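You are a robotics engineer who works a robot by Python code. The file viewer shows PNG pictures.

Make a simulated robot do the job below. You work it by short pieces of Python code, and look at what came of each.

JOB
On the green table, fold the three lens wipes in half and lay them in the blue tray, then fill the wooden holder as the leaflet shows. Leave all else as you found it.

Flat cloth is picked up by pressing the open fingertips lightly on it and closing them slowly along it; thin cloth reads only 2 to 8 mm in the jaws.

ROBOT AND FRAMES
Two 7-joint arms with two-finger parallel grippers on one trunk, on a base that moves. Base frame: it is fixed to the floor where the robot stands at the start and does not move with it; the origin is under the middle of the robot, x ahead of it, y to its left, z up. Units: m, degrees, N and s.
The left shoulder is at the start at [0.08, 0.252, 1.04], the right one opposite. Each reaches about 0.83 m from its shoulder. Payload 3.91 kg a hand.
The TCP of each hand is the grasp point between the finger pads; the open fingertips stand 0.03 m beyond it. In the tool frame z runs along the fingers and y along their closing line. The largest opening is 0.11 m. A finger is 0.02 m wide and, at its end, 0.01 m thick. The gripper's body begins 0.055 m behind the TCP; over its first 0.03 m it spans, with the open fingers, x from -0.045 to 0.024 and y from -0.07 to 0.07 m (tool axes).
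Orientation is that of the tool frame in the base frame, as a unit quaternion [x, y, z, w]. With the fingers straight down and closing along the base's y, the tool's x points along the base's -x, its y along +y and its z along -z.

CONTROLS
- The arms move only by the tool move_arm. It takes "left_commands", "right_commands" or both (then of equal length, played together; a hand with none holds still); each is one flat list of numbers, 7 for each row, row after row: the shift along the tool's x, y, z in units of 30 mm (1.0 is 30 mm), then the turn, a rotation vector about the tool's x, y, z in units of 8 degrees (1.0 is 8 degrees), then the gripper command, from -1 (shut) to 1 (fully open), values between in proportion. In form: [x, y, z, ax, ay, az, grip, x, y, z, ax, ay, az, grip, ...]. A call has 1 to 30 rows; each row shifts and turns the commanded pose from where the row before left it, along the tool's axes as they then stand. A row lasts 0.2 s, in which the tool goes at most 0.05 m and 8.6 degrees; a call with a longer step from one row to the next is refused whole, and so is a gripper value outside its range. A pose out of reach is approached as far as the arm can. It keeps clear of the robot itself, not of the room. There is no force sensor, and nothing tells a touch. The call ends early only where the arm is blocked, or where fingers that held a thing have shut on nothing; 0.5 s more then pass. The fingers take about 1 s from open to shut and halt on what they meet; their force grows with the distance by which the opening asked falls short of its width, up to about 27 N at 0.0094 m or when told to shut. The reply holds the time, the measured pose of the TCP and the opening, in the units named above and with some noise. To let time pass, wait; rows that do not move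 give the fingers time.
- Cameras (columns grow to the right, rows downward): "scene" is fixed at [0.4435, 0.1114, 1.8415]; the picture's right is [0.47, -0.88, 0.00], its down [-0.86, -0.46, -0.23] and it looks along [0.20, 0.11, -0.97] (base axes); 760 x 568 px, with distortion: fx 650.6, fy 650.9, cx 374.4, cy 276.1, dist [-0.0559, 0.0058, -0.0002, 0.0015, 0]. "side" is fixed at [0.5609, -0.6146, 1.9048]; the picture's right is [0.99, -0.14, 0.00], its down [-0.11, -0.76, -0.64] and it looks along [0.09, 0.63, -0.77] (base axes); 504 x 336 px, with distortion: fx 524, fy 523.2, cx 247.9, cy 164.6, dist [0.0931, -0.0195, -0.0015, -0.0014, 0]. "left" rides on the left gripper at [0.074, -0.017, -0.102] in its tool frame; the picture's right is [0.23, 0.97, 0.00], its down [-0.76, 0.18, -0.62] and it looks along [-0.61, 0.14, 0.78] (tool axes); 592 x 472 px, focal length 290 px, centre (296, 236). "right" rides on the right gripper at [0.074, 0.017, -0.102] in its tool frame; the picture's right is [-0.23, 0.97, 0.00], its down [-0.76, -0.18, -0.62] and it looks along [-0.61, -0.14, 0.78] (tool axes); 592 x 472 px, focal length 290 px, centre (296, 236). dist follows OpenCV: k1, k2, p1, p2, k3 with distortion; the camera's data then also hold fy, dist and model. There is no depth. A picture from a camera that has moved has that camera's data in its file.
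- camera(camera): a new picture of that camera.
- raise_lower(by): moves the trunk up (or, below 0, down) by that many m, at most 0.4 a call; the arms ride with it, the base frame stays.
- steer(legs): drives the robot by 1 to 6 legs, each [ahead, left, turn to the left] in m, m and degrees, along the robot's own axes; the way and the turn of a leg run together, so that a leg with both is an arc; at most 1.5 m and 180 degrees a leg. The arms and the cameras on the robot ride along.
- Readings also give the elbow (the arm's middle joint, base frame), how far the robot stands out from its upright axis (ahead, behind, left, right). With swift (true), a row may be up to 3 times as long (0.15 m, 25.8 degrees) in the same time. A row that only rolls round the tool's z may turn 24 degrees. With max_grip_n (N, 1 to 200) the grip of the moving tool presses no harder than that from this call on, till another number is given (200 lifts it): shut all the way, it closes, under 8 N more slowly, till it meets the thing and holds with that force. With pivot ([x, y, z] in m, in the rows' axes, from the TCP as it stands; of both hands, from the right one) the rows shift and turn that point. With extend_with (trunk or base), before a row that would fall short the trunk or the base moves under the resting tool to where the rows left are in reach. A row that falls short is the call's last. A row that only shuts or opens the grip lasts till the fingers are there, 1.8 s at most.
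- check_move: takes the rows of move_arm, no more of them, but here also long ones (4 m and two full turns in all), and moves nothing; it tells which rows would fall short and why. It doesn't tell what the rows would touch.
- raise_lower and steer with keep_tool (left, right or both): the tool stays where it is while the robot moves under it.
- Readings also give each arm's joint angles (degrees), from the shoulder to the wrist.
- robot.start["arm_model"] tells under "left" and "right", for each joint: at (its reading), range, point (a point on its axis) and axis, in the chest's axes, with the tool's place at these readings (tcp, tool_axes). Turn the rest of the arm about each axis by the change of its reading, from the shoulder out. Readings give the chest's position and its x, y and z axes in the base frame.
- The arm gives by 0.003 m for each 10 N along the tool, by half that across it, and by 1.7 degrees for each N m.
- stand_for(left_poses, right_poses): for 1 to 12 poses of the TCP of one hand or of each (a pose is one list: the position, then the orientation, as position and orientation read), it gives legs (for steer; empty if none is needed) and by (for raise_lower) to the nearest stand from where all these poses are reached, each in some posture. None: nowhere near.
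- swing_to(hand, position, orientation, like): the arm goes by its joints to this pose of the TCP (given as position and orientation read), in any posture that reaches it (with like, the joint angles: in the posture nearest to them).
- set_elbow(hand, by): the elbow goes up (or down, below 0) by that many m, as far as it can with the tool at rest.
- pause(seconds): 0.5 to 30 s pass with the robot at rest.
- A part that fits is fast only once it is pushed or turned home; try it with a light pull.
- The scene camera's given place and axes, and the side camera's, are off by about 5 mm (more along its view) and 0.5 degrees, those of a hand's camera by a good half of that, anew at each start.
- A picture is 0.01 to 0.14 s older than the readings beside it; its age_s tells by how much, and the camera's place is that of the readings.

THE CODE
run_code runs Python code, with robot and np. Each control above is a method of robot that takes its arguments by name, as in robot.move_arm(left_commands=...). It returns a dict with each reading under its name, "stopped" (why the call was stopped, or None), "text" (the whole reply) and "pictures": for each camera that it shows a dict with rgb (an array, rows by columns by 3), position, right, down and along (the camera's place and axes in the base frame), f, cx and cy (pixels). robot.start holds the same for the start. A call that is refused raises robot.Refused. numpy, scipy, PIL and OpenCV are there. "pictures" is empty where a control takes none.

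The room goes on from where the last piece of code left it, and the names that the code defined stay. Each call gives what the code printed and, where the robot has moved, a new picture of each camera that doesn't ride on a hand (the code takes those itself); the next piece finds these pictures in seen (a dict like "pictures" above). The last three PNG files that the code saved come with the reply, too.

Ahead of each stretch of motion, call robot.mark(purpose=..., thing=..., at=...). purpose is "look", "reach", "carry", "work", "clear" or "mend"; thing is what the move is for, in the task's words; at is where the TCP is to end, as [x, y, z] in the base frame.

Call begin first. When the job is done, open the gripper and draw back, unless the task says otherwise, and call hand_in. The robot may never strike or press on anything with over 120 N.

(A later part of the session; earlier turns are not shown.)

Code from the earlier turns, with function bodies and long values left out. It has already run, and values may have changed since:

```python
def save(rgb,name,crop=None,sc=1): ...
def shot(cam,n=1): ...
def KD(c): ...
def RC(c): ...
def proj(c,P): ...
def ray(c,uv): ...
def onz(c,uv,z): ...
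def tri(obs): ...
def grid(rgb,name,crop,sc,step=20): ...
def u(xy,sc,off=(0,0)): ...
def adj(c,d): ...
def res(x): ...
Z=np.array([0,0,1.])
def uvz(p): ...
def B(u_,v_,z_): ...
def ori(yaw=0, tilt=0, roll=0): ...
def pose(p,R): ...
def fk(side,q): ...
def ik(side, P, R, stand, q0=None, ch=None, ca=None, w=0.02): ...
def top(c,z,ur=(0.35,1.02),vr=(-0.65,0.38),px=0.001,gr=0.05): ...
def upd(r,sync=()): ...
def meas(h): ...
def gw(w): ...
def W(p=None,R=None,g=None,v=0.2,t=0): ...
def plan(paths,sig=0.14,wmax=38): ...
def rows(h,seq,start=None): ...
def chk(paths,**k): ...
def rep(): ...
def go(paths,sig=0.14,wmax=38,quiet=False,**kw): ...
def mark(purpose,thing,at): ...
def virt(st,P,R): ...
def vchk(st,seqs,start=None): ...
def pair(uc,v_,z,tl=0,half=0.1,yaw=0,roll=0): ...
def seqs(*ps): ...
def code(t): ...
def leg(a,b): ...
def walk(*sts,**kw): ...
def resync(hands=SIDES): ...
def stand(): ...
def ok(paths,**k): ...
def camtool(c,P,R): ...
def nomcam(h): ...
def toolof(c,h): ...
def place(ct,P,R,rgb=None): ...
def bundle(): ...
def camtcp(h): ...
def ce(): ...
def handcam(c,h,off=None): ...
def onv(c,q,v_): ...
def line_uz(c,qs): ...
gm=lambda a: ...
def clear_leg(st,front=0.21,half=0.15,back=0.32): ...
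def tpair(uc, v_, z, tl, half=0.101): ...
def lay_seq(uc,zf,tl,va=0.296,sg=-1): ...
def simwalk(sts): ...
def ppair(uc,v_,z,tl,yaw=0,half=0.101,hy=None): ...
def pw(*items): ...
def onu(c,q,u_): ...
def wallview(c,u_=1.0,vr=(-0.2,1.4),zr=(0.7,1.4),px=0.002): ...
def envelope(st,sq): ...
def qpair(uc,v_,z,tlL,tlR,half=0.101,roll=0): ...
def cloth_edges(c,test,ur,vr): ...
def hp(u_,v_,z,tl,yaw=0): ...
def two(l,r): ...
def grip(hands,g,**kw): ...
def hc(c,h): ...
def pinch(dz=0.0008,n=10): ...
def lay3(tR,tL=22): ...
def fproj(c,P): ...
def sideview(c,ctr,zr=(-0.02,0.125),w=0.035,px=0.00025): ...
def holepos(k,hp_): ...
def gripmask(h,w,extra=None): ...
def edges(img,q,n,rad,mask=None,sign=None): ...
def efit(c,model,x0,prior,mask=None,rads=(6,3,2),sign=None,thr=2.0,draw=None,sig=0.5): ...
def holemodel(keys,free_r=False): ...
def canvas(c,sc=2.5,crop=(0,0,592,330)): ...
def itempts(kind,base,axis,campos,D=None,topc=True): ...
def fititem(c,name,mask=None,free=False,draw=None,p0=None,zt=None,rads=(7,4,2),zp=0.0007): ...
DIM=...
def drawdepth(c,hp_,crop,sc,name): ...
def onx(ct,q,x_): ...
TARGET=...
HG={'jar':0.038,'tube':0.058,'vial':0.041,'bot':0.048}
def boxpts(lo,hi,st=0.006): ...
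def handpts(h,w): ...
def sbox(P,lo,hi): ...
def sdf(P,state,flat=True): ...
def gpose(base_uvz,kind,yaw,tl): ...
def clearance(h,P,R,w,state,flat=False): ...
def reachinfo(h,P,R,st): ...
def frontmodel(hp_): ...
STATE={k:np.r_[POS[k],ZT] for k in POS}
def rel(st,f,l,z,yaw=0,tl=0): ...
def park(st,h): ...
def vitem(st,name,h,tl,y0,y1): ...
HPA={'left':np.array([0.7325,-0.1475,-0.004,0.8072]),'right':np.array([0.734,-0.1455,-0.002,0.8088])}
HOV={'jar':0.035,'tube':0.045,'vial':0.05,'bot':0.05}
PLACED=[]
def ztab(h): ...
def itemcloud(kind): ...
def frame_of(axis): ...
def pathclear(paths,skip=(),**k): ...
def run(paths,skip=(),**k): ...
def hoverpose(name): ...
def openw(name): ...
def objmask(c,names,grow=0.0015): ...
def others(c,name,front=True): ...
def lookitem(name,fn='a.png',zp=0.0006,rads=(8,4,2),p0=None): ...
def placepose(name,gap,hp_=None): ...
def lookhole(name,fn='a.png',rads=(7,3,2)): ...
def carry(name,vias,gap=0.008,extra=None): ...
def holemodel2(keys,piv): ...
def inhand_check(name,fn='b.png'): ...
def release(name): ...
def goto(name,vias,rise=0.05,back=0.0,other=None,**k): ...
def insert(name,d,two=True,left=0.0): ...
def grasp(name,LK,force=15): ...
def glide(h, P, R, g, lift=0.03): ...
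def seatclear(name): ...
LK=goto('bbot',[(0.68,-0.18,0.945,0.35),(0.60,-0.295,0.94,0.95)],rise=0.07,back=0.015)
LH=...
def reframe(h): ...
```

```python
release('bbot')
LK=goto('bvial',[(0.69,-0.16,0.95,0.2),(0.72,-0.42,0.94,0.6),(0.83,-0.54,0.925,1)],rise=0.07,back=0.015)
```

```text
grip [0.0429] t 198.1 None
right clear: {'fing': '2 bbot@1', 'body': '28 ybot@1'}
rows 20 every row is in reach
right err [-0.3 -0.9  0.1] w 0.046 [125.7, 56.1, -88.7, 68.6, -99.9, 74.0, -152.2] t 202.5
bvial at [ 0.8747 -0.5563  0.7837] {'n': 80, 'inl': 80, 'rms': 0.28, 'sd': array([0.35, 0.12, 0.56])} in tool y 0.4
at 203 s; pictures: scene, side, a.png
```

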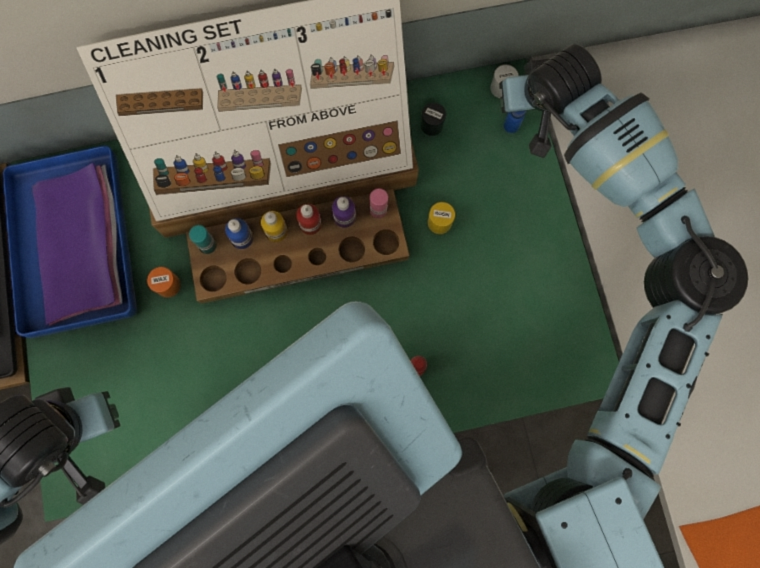

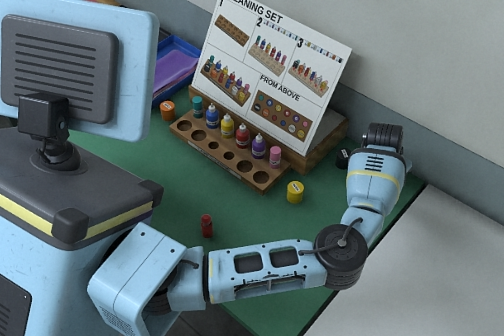

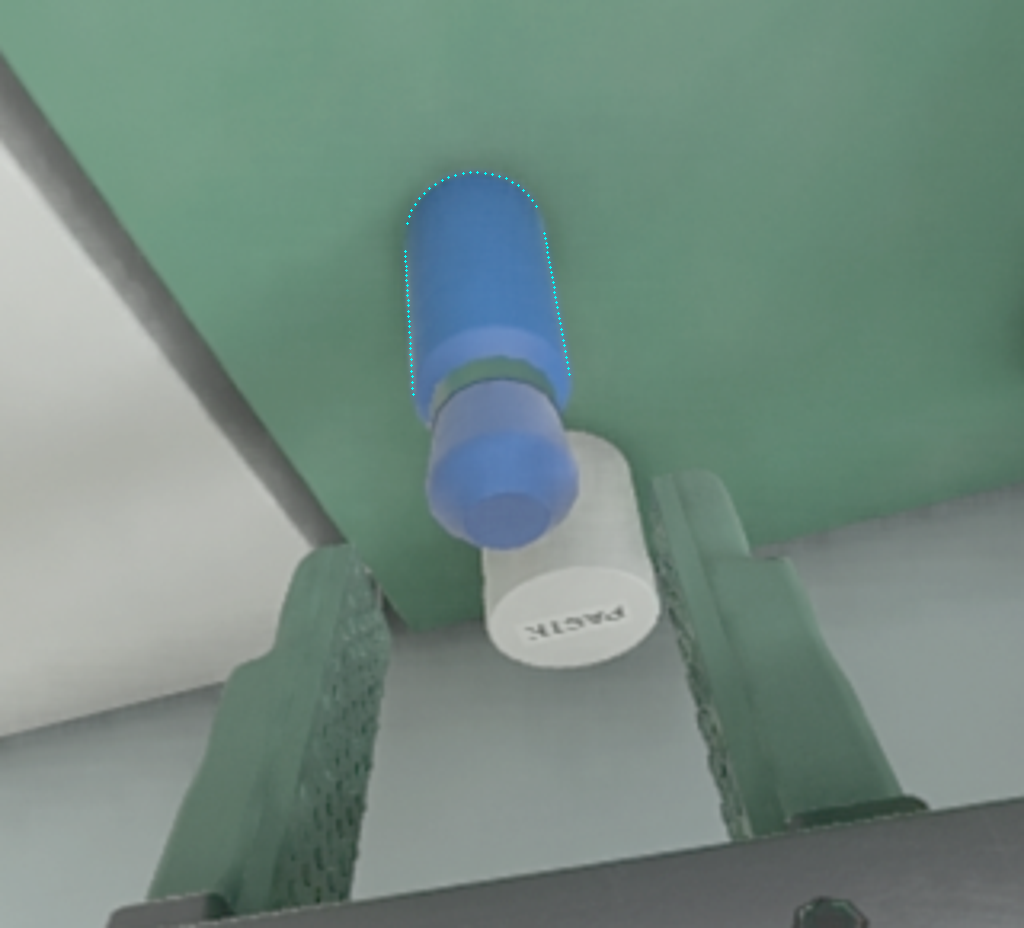

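```python
print(DIM, HG, HOV)
c=grasp('bvial',LK)
```

```text
{'jar': {'r': 0.0206, 'rt': 0.0211, 'h': 0.0436}, 'tube': {'r': 0.014, 'rt': 0.0143, 'h': 0.0762}, 'vial': {'r': 0.014, 'rt': 0.0115, 'h': 0.066}, 'bot': {'r': 0.01815, 'rt': 0.009074830481740516, 'h': 0.08223910188173013}} {'jar': 0.038, 'tube': 0.058, 'vial': 0.041, 'bot': 0.055} {'jar': 0.035, 'tube': 0.045, 'vial': 0.05, 'bot': 0.05}
right clear: {'fing': '8 bvial@5', 'body': '43 bvial@6'}
rows 6 every row is in reach
right err [-0.5 -0.5  0.6] w 0.046 [122.2, 56.2, -91.8, 68.9, -100.1, 67.7, -150.7] t 204.1
grip [0.027] t 205.5 None
held at [ 0.8749 -0.5559  0.7833] {'n': 47, 'inl': 47, 'rms': 0.29, 'sd': array([0.23, 0.16, 0.2 ])} moved [ 0.2  0.4 -0.3] in hand [15.051  -0.3552 56.2819] err [-0.4 -0.4  0.3]
at 206 s; pictures: scene, side, b.png
```

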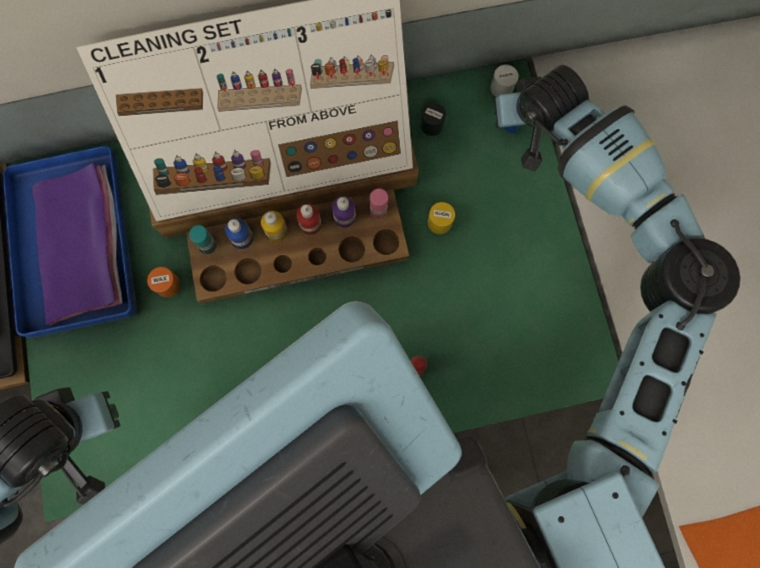

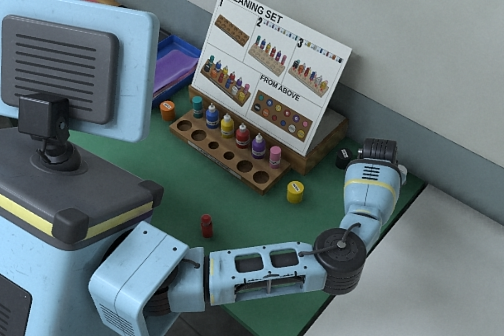

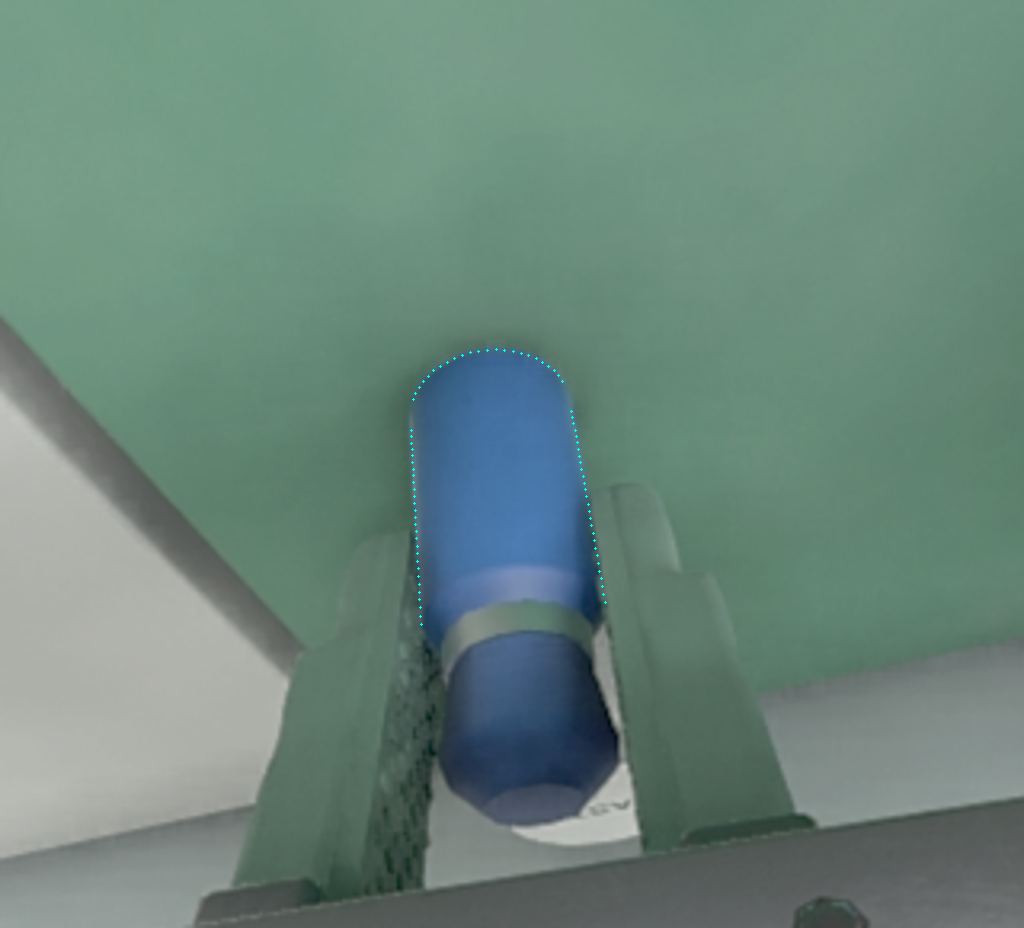

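```python
LH=carry('bvial',[(0.868,-0.555,0.818,0,0.10),(0.76,-0.50,0.85,0.3,0.24),(0.69,-0.39,0.852,0.6,0.24),(0.69,-0.195,0.838,1,0.22)])
seatclear('bvial')
```

```text
right clear: {'fing': '27 rbot@16', 'body': '61 ybot@16', 'item': '23 yjar@9'}
rows 16 every row is in reach
right err [-0.8 -0.5  0.3] w 0.027 [126.9, 24.3, -92.6, 102.0, -108.9, 88.8, -87.7] t 209.1
holder [ 0.7343 -0.1438 -0.0038  0.8076] {'n': 213, 'inl': 211, 'rms': 0.22, 'sd': array([0.11, 0.07, 0.85, 0.12])}
item shift mm [-0.2   0.11 -0.  ] tilt deg [ 0.13 -0.14] {'n': 45, 'inl': 45, 'rms': 0.28, 'sd': array([0.33, 0.18, 0.34, 7.36, 3.8 ])}
hole - bottom mm [ 1.13  0.46 -7.88]
seated clearance [((np.float64(0.00920808383268179), 'holder'), (np.float64(0.04355646495293707), 'ybot')), ((np.float64(0.009195999904978658), 'holder'), (np.float64(0.04355646495293707), 'ybot'))]
at 209 s; pictures: scene, side, a.png
```

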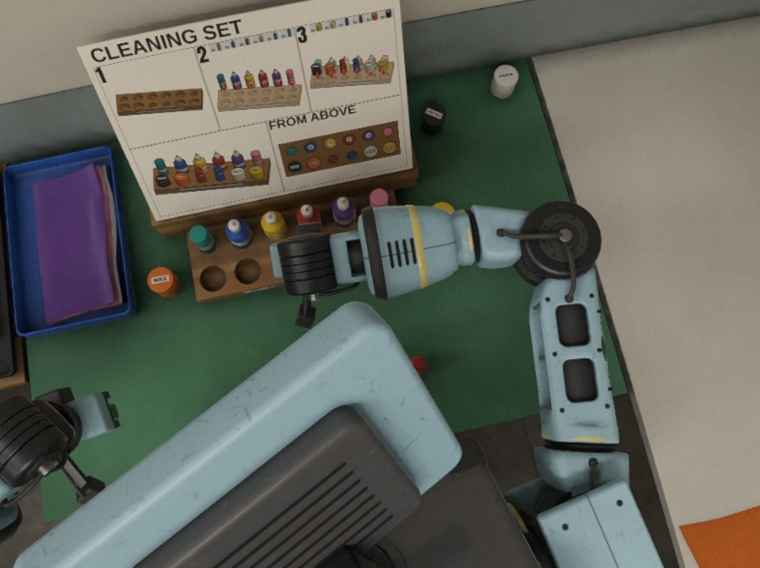

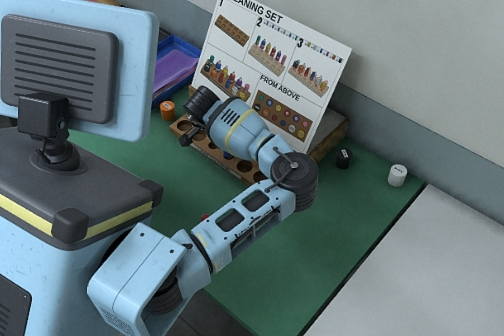

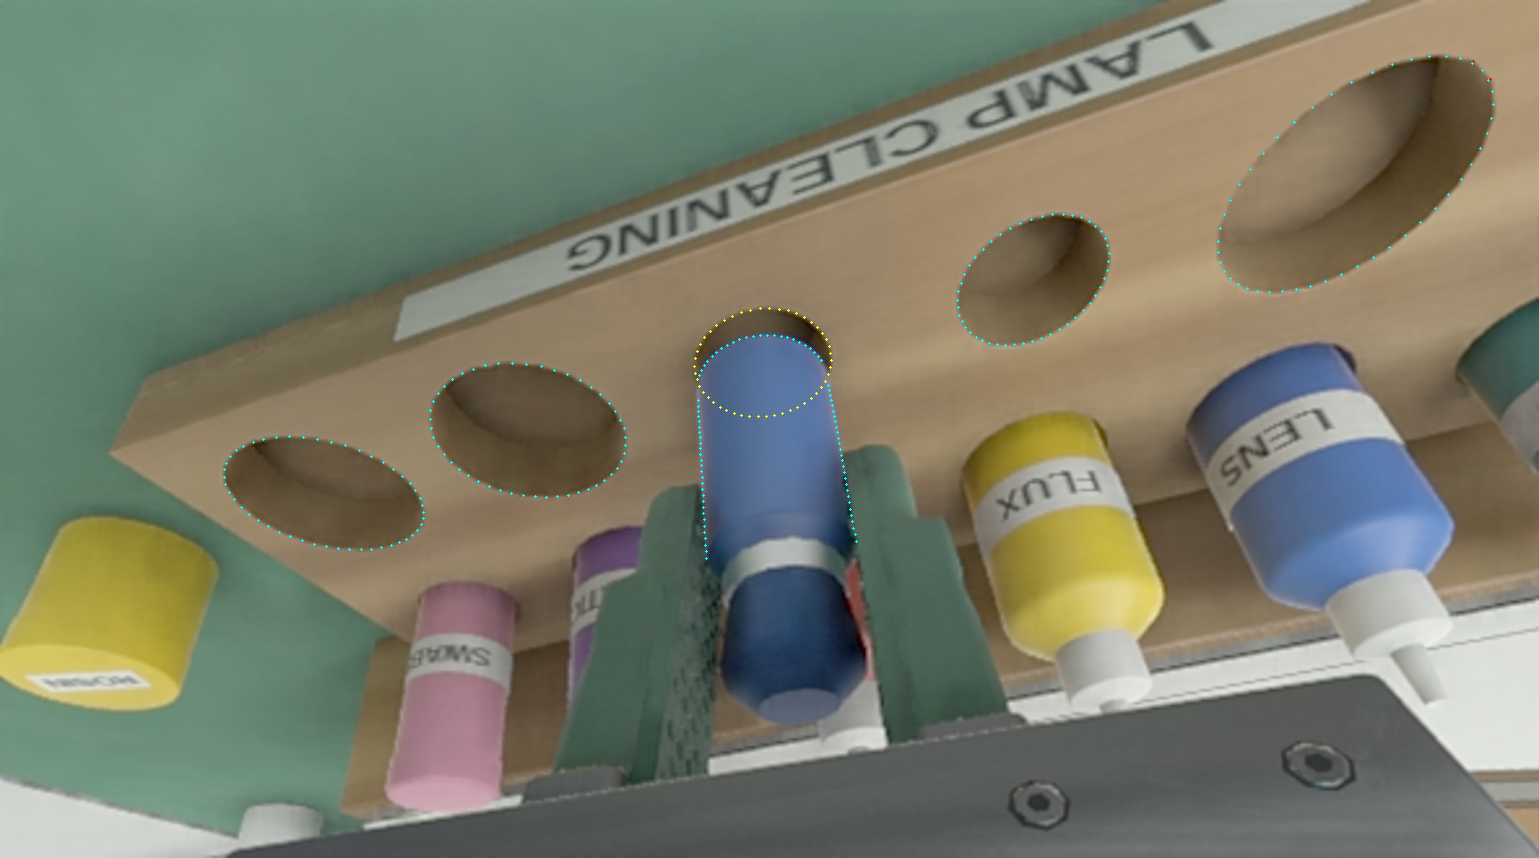

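```python
insert('bvial',LH[0],left=0.001)
```

```text
lag mm [ 0.3 -0.3 -0. ]
lag mm [ 0.4 -0.5  1. ]
bottom at [ 0.7058 -0.1731  0.7924] t 211.5
at 211 s; pictures: scene, side, b.png
```

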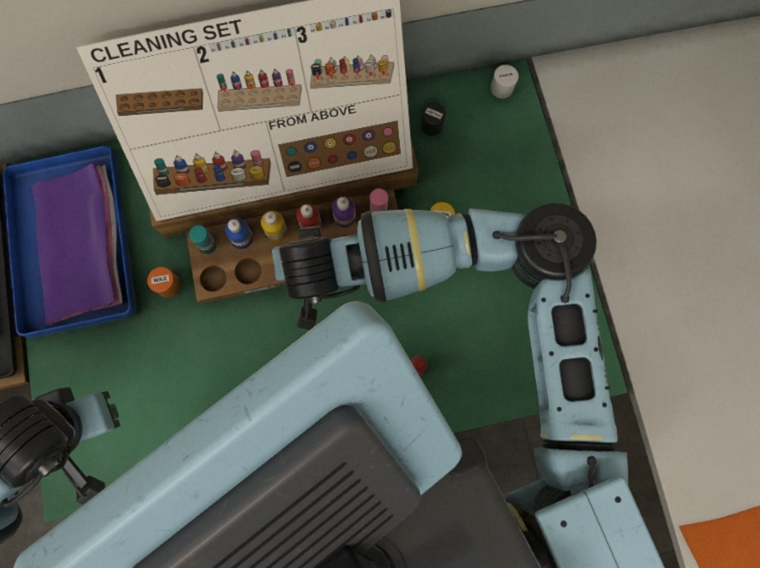

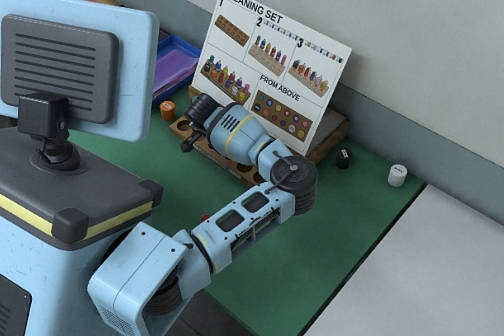

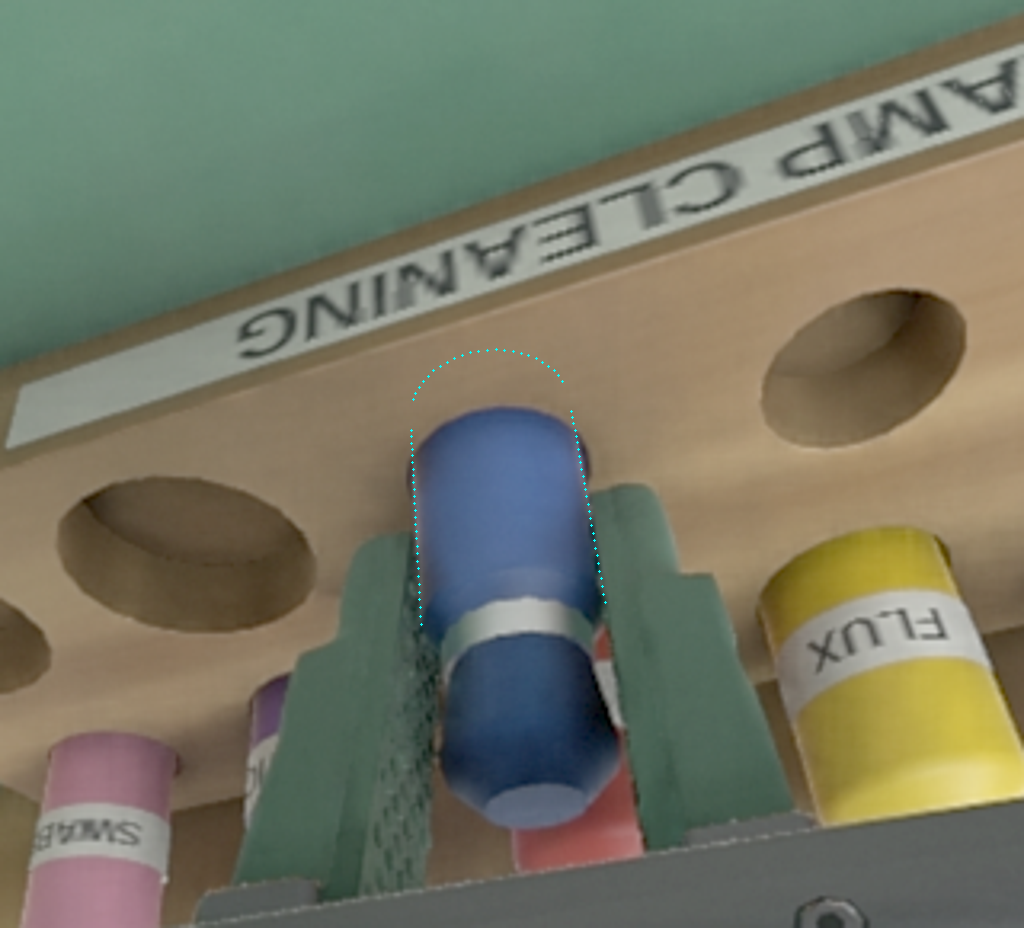

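```python
release('bvial')
LK=goto('white',[(0.69,-0.30,0.925,0.25),(0.76,-0.48,0.915,0.7),(0.90,-0.548,0.895,1)],rise=0.065,back=0.02)
```

```text
grip [0.035] t 212.0 None
right clear: {'fing': '2 bvial@2', 'body': '39 wall@18'}
rows 18 every row is in reach
right err [-0.5 -0.8  0.5] w 0.0593 [121.9, 45.8, -87.8, 50.6, -104.4, 61.7, -154.6] t 216.1
white at [ 0.9498 -0.5589  0.7838] {'n': 105, 'inl': 103, 'rms': 0.21, 'sd': array([0.27, 0.1 , 0.28])} in tool y -0.8
at 216 s; pictures: scene, side, a.png
```

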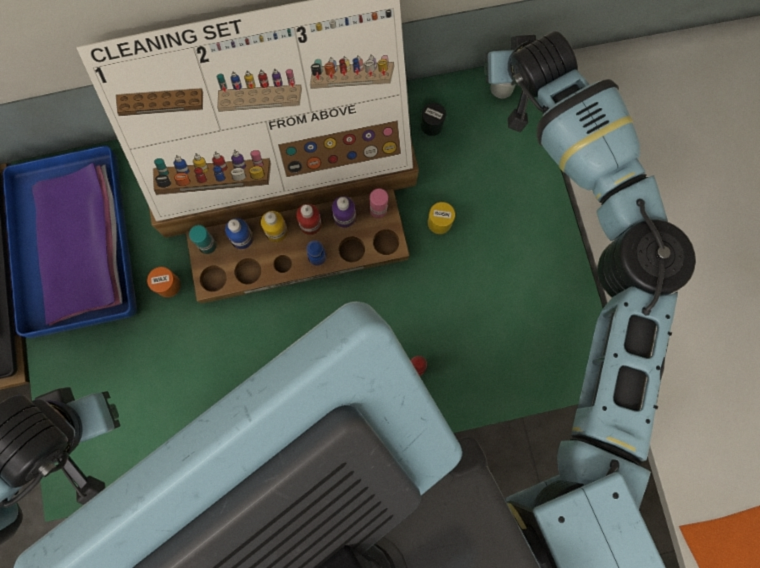

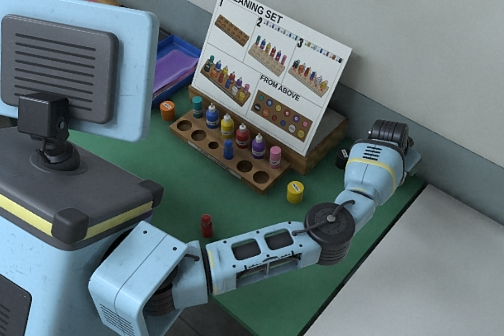

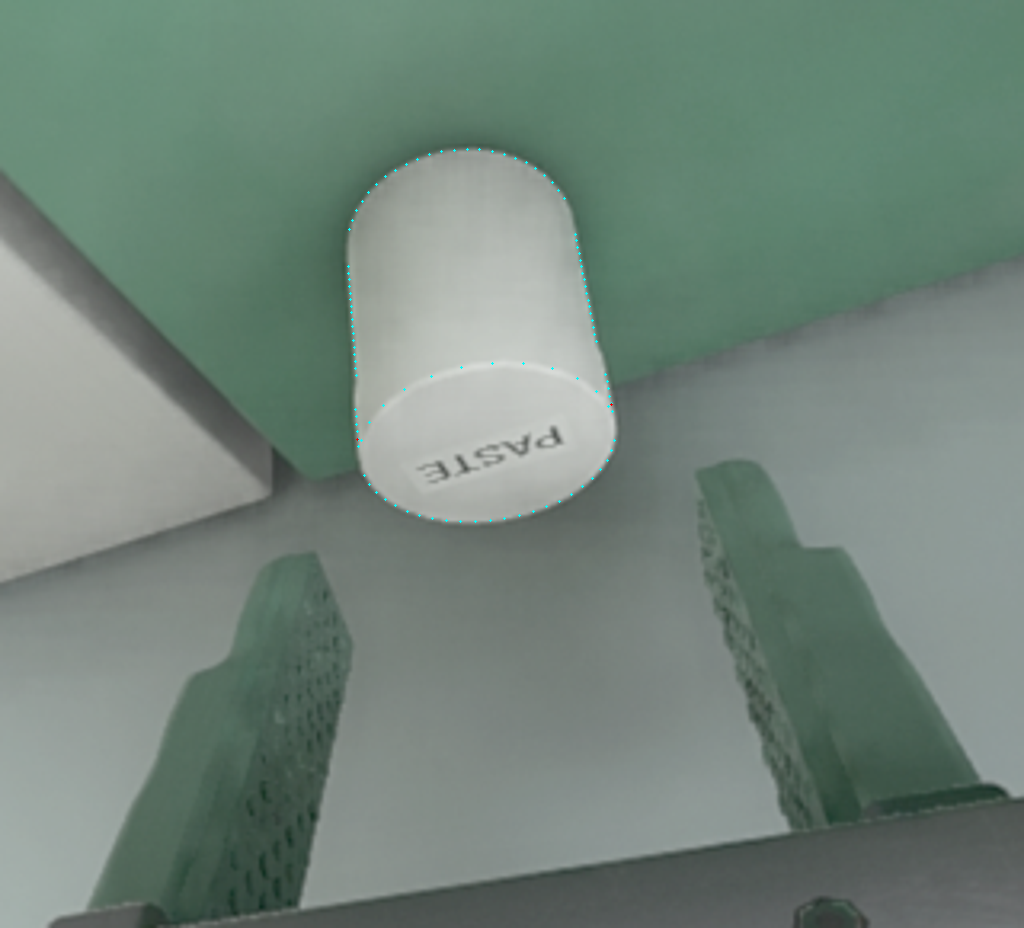

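```python
c=grasp('white',LK)
seatclear('white')
```

```text
right clear: {'fing': '7 white@3', 'body': '38 wall@5'}
rows 5 every row is in reach
right err [-0.5 -1.   0.1] w 0.0593 [118.3, 45.2, -87.9, 49.2, -104.7, 58.0, -154.4] t 217.3
grip [0.0407] t 218.7 None
held at [ 0.95   -0.5592  0.7835] {'n': 67, 'inl': 52, 'rms': 0.28, 'sd': array([0.25, 0.13, 0.19])} moved [ 0.2 -0.3 -0.3] in hand [19.0956 -0.0872 49.8653] err [-0.4 -0.8  0.1]
seated clearance [((np.float64(0.004695804446555152), 'holder'), (np.float64(0.039131257183032855), 'bvial')), ((np.float64(0.004693498109742955), 'holder'), (np.float64(0.039131257183032855), 'bvial'))]
at 219 s; pictures: scene, side, b.png
```

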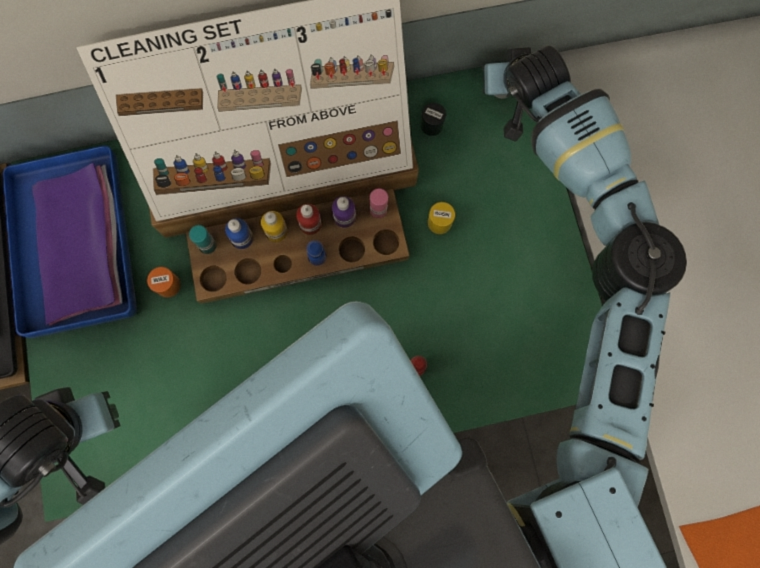

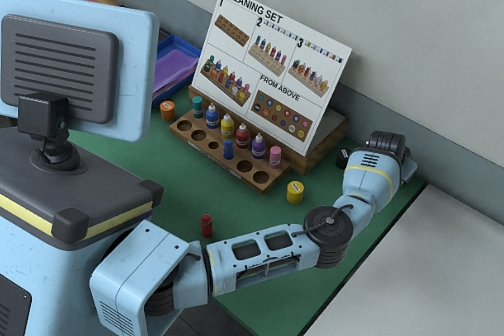

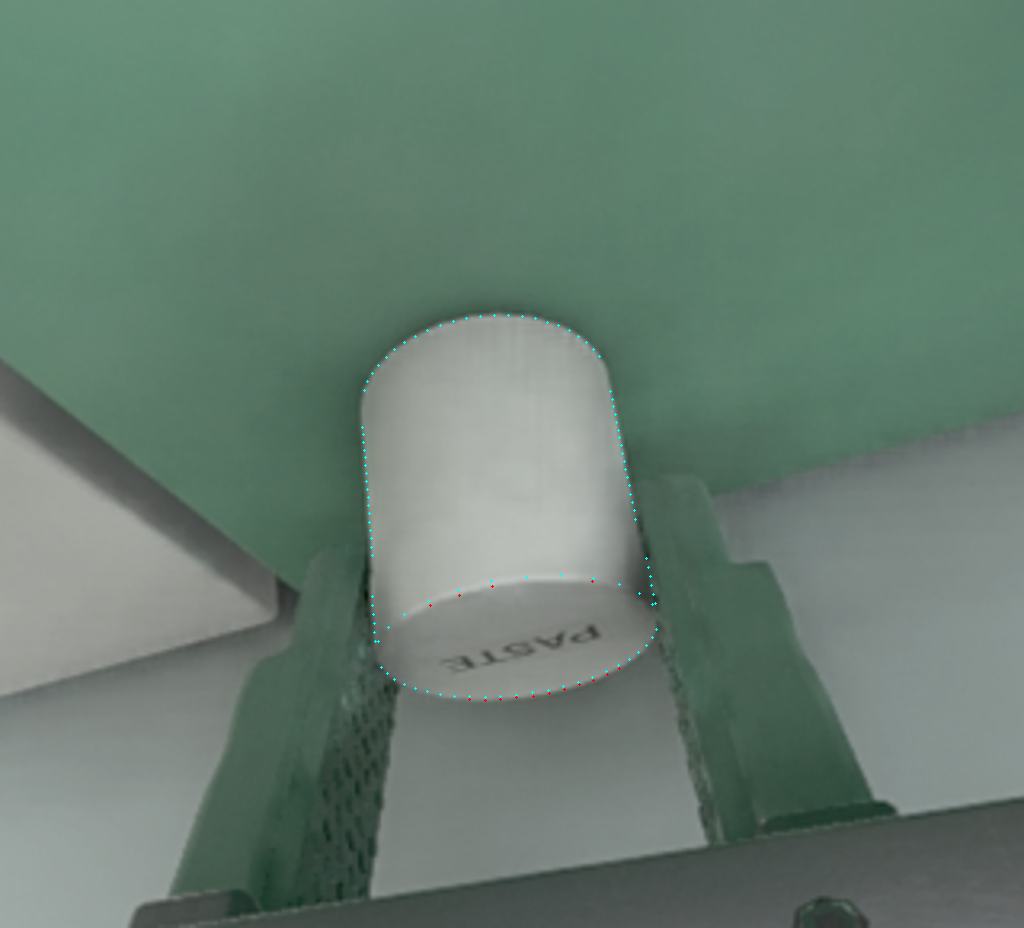

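```python
LH=carry('white',[(0.938,-0.558,0.815,0,0.10),(0.78,-0.51,0.85,0.4,0.24),(0.69,-0.39,0.852,0.7,0.24),(0.692,-0.25,0.836,1,0.2)])
```

```text
right clear: {'fing': '12 bvial@16', 'body': '39 wall@1', 'item': '19 pbot@16'}
rows 16 every row is in reach
right err [-0.4 -1.   0.3] w 0.0407 [125.2, 35.0, -93.4, 115.1, -120.5, 88.9, -86.6] t 222.4
holder [ 0.7348 -0.1438 -0.0047  0.8078] {'n': 116, 'inl': 116, 'rms': 0.23, 'sd': array([0.16, 0.11, 1.21, 0.14])}
item shift mm [-0.28  0.05  0.06] tilt deg [ 0.29 -0.02] {'n': 45, 'inl': 42, 'rms': 0.2, 'sd': array([0.32, 0.16, 0.3 , 7.54, 3.82])}
hole - bottom mm [ 1.39  1.06 -7.65]
at 222 s; pictures: scene, side, a.png
```

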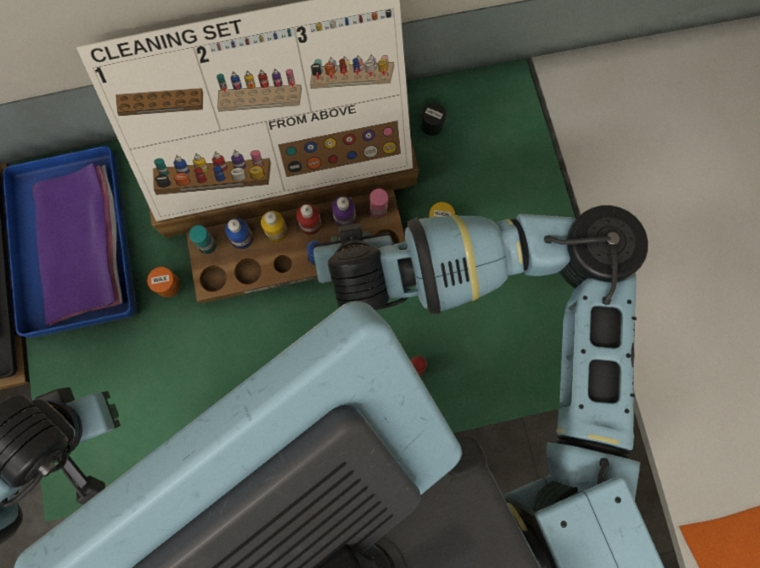

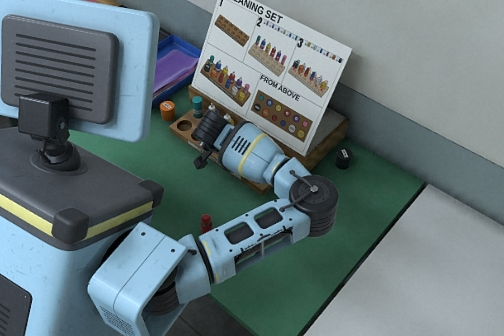

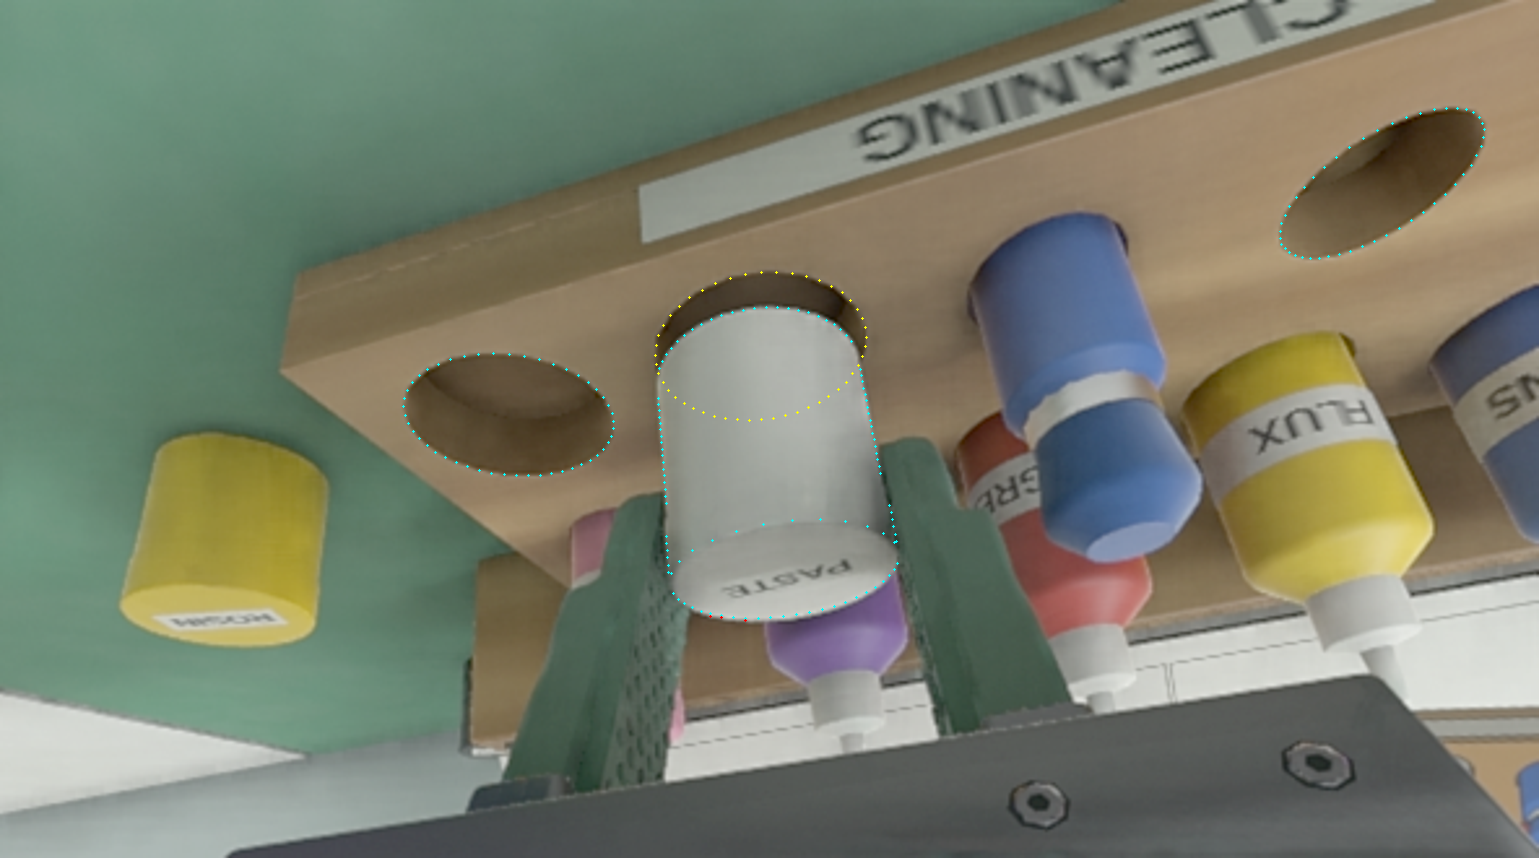

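```python
insert('white',LH[0],left=0.001)
```

```text
lag mm [-0.4  0.4  0.6]
lag mm [0.2 0.3 0.8]
bottom at [ 0.7057 -0.2305  0.7925] t 224.8
at 225 s; pictures: scene, side, b.png
```

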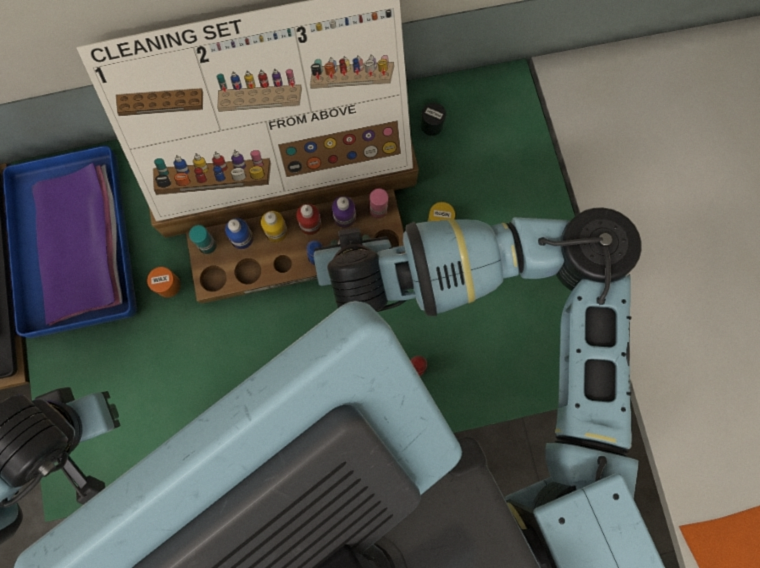

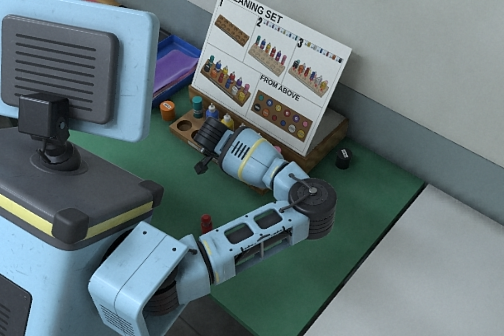

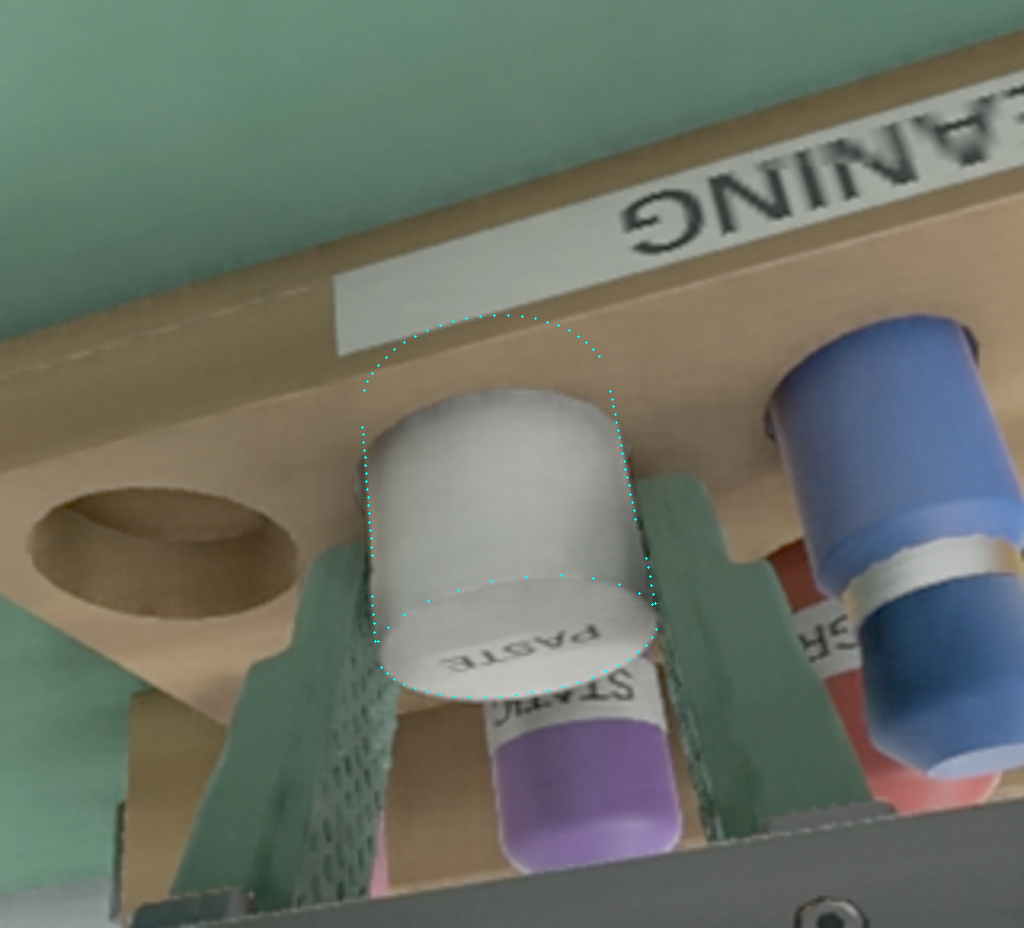

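```python
release('white')
LK=goto('yjar',[(0.685,-0.33,0.905,0.7)],rise=0.055,back=0.012)
```

```text
grip [0.0479] t 225.3 None
right clear: {'fing': '1 white@1', 'body': '41 bvial@1'}
rows 11 every row is in reach
right err [-0.5 -1.   0.8] w 0.0597 [125.5, 59.0, -89.2, 106.0, -94.7, 81.7, -148.0] t 228.0
yjar at [ 0.727  -0.3884  0.783 ] {'n': 105, 'inl': 103, 'rms': 0.27, 'sd': array([0.26, 0.13, 0.38])} in tool y 2.3
at 228 s; pictures: scene, side, a.png
```

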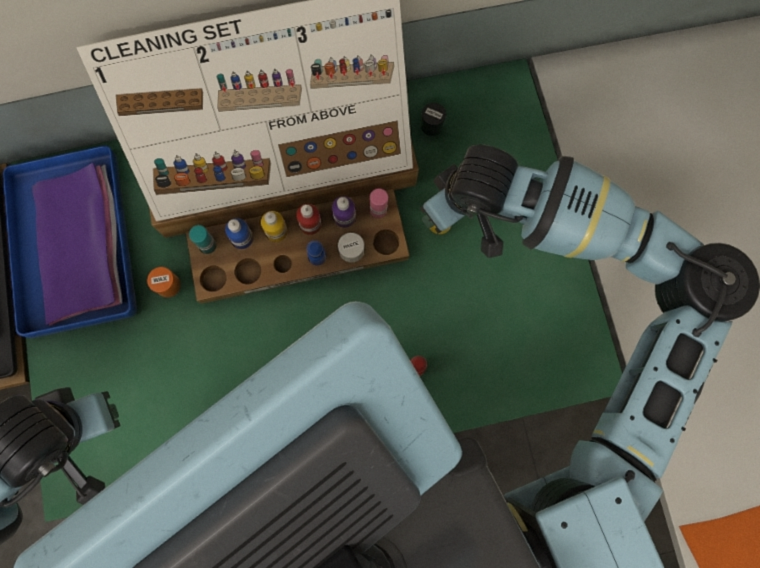

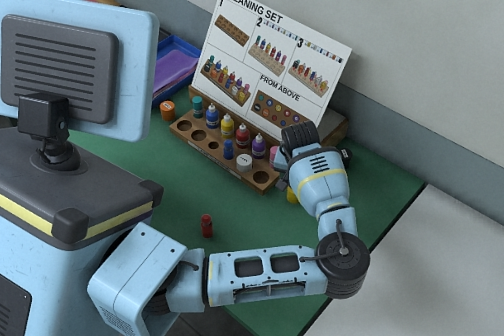

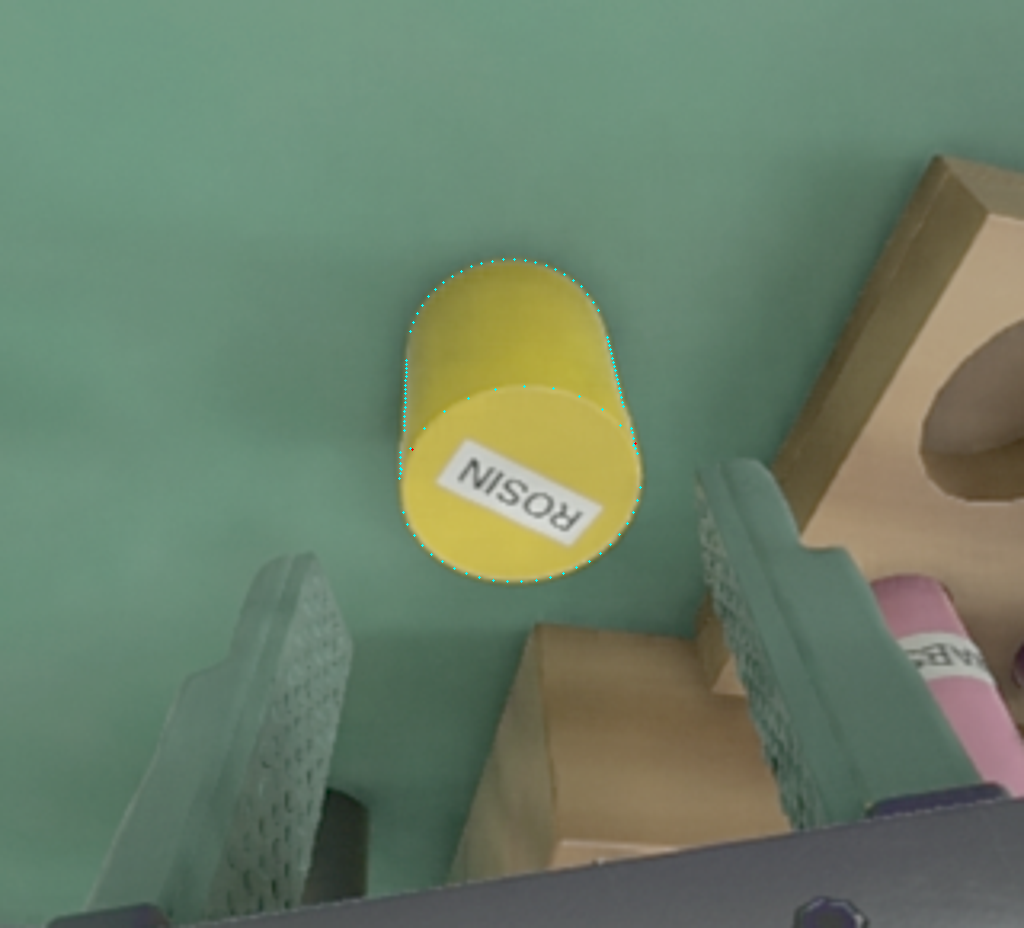

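```python
c=grasp('yjar',LK)
seatclear('yjar')
```

```text
right clear: {'fing': '7 yjar@5', 'body': '44 pinktube@5'}
rows 5 every row is in reach
right err [-0.9 -0.7  0.7] w 0.0597 [121.7, 58.3, -90.5, 105.6, -98.0, 78.1, -147.2] t 229.2
grip [0.0407] t 230.6 None
held at [ 0.7267 -0.3884  0.7833] {'n': 67, 'inl': 65, 'rms': 0.22, 'sd': array([0.18, 0.12, 0.17])} moved [-0.3  0.   0.2] in hand [ 7.9538 -0.2463 54.8768] err [-0.9 -1.   0.7]
seated clearance [((np.float64(0.0068707468269993965), 'holder'), (np.float64(0.03943114012969844), 'pinktube')), ((np.float64(0.005827761386195399), 'white'), (np.float64(0.03943114012969844), 'pinktube'))]
at 231 s; pictures: scene, side, b.png
```

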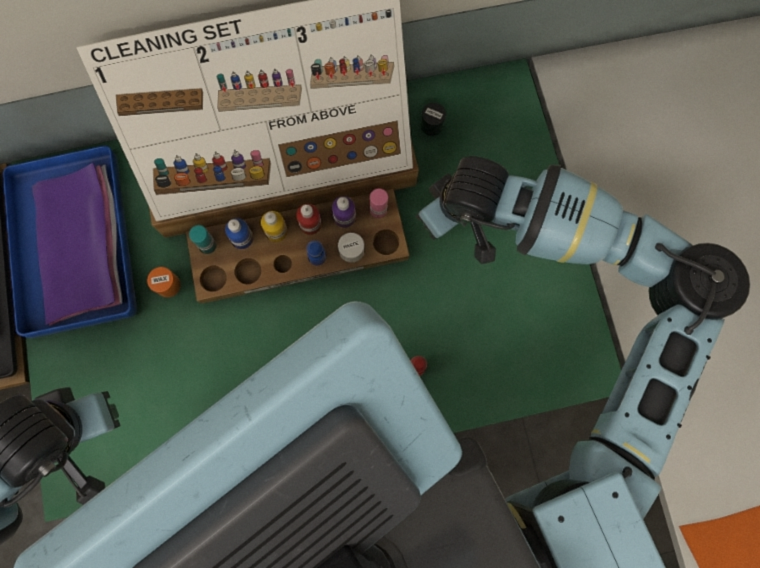

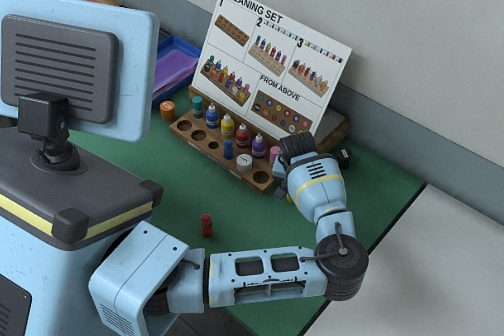

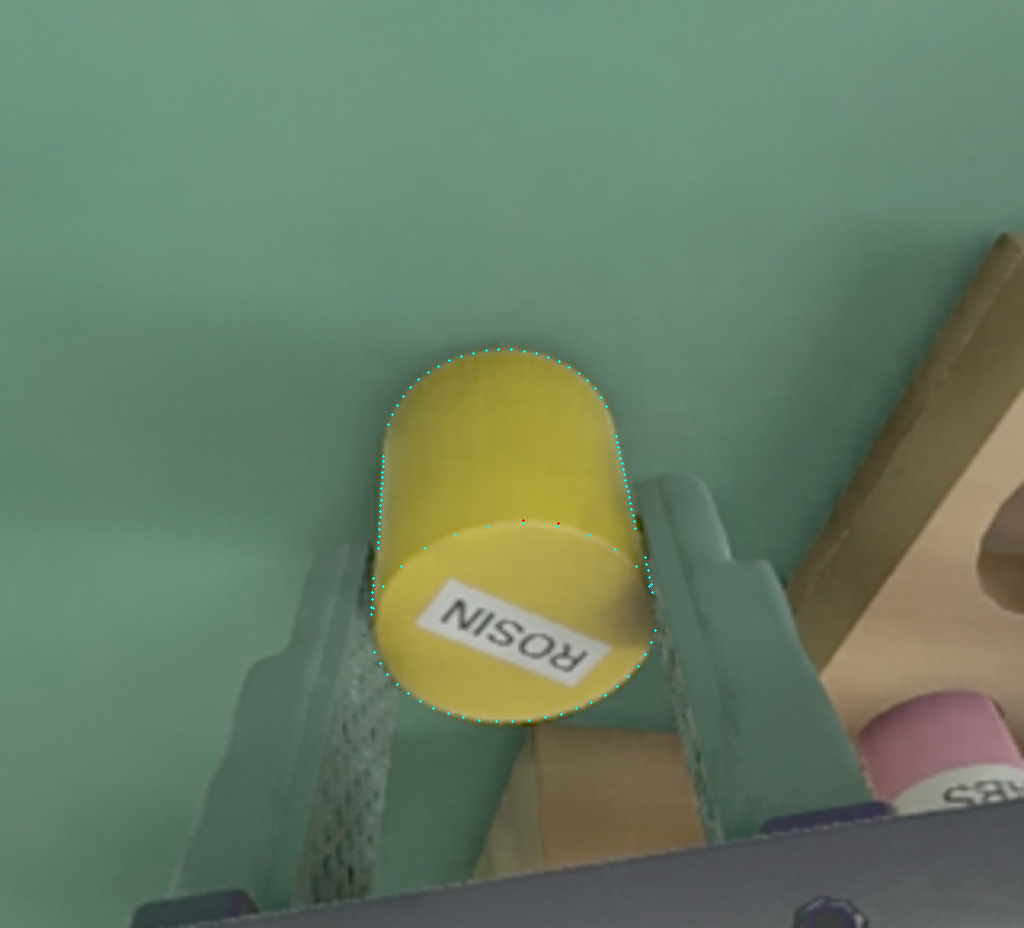

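```python
LH=carry('yjar',[(0.724,-0.388,0.82,0.1,0.10),(0.703,-0.345,0.836,0.7,0.15),(0.703,-0.296,0.832,1,0.13)])
```

```text
right clear: {'fing': '11 white@9', 'body': '46 pinktube@1', 'item': '16 white@9'}
rows 9 every row is in reach
right err [-0.8 -1.   1.1] w 0.0407 [124.8, 47.2, -88.6, 107.1, -94.5, 81.0, -150.1] t 232.9
holder [ 0.7349 -0.1447 -0.003   0.8073] {'n': 99, 'inl': 99, 'rms': 0.22, 'sd': array([0.16, 0.29, 1.21, 0.24])}
item shift mm [-0.11 -0.07  0.03] tilt deg [-0.05 -0.19] {'n': 67, 'inl': 64, 'rms': 0.19, 'sd': array([0.26, 0.15, 0.24, 6.28, 3.75])}
hole - bottom mm [ 1.51  0.68 -9.11]
at 233 s; pictures: scene, side, a.png
```

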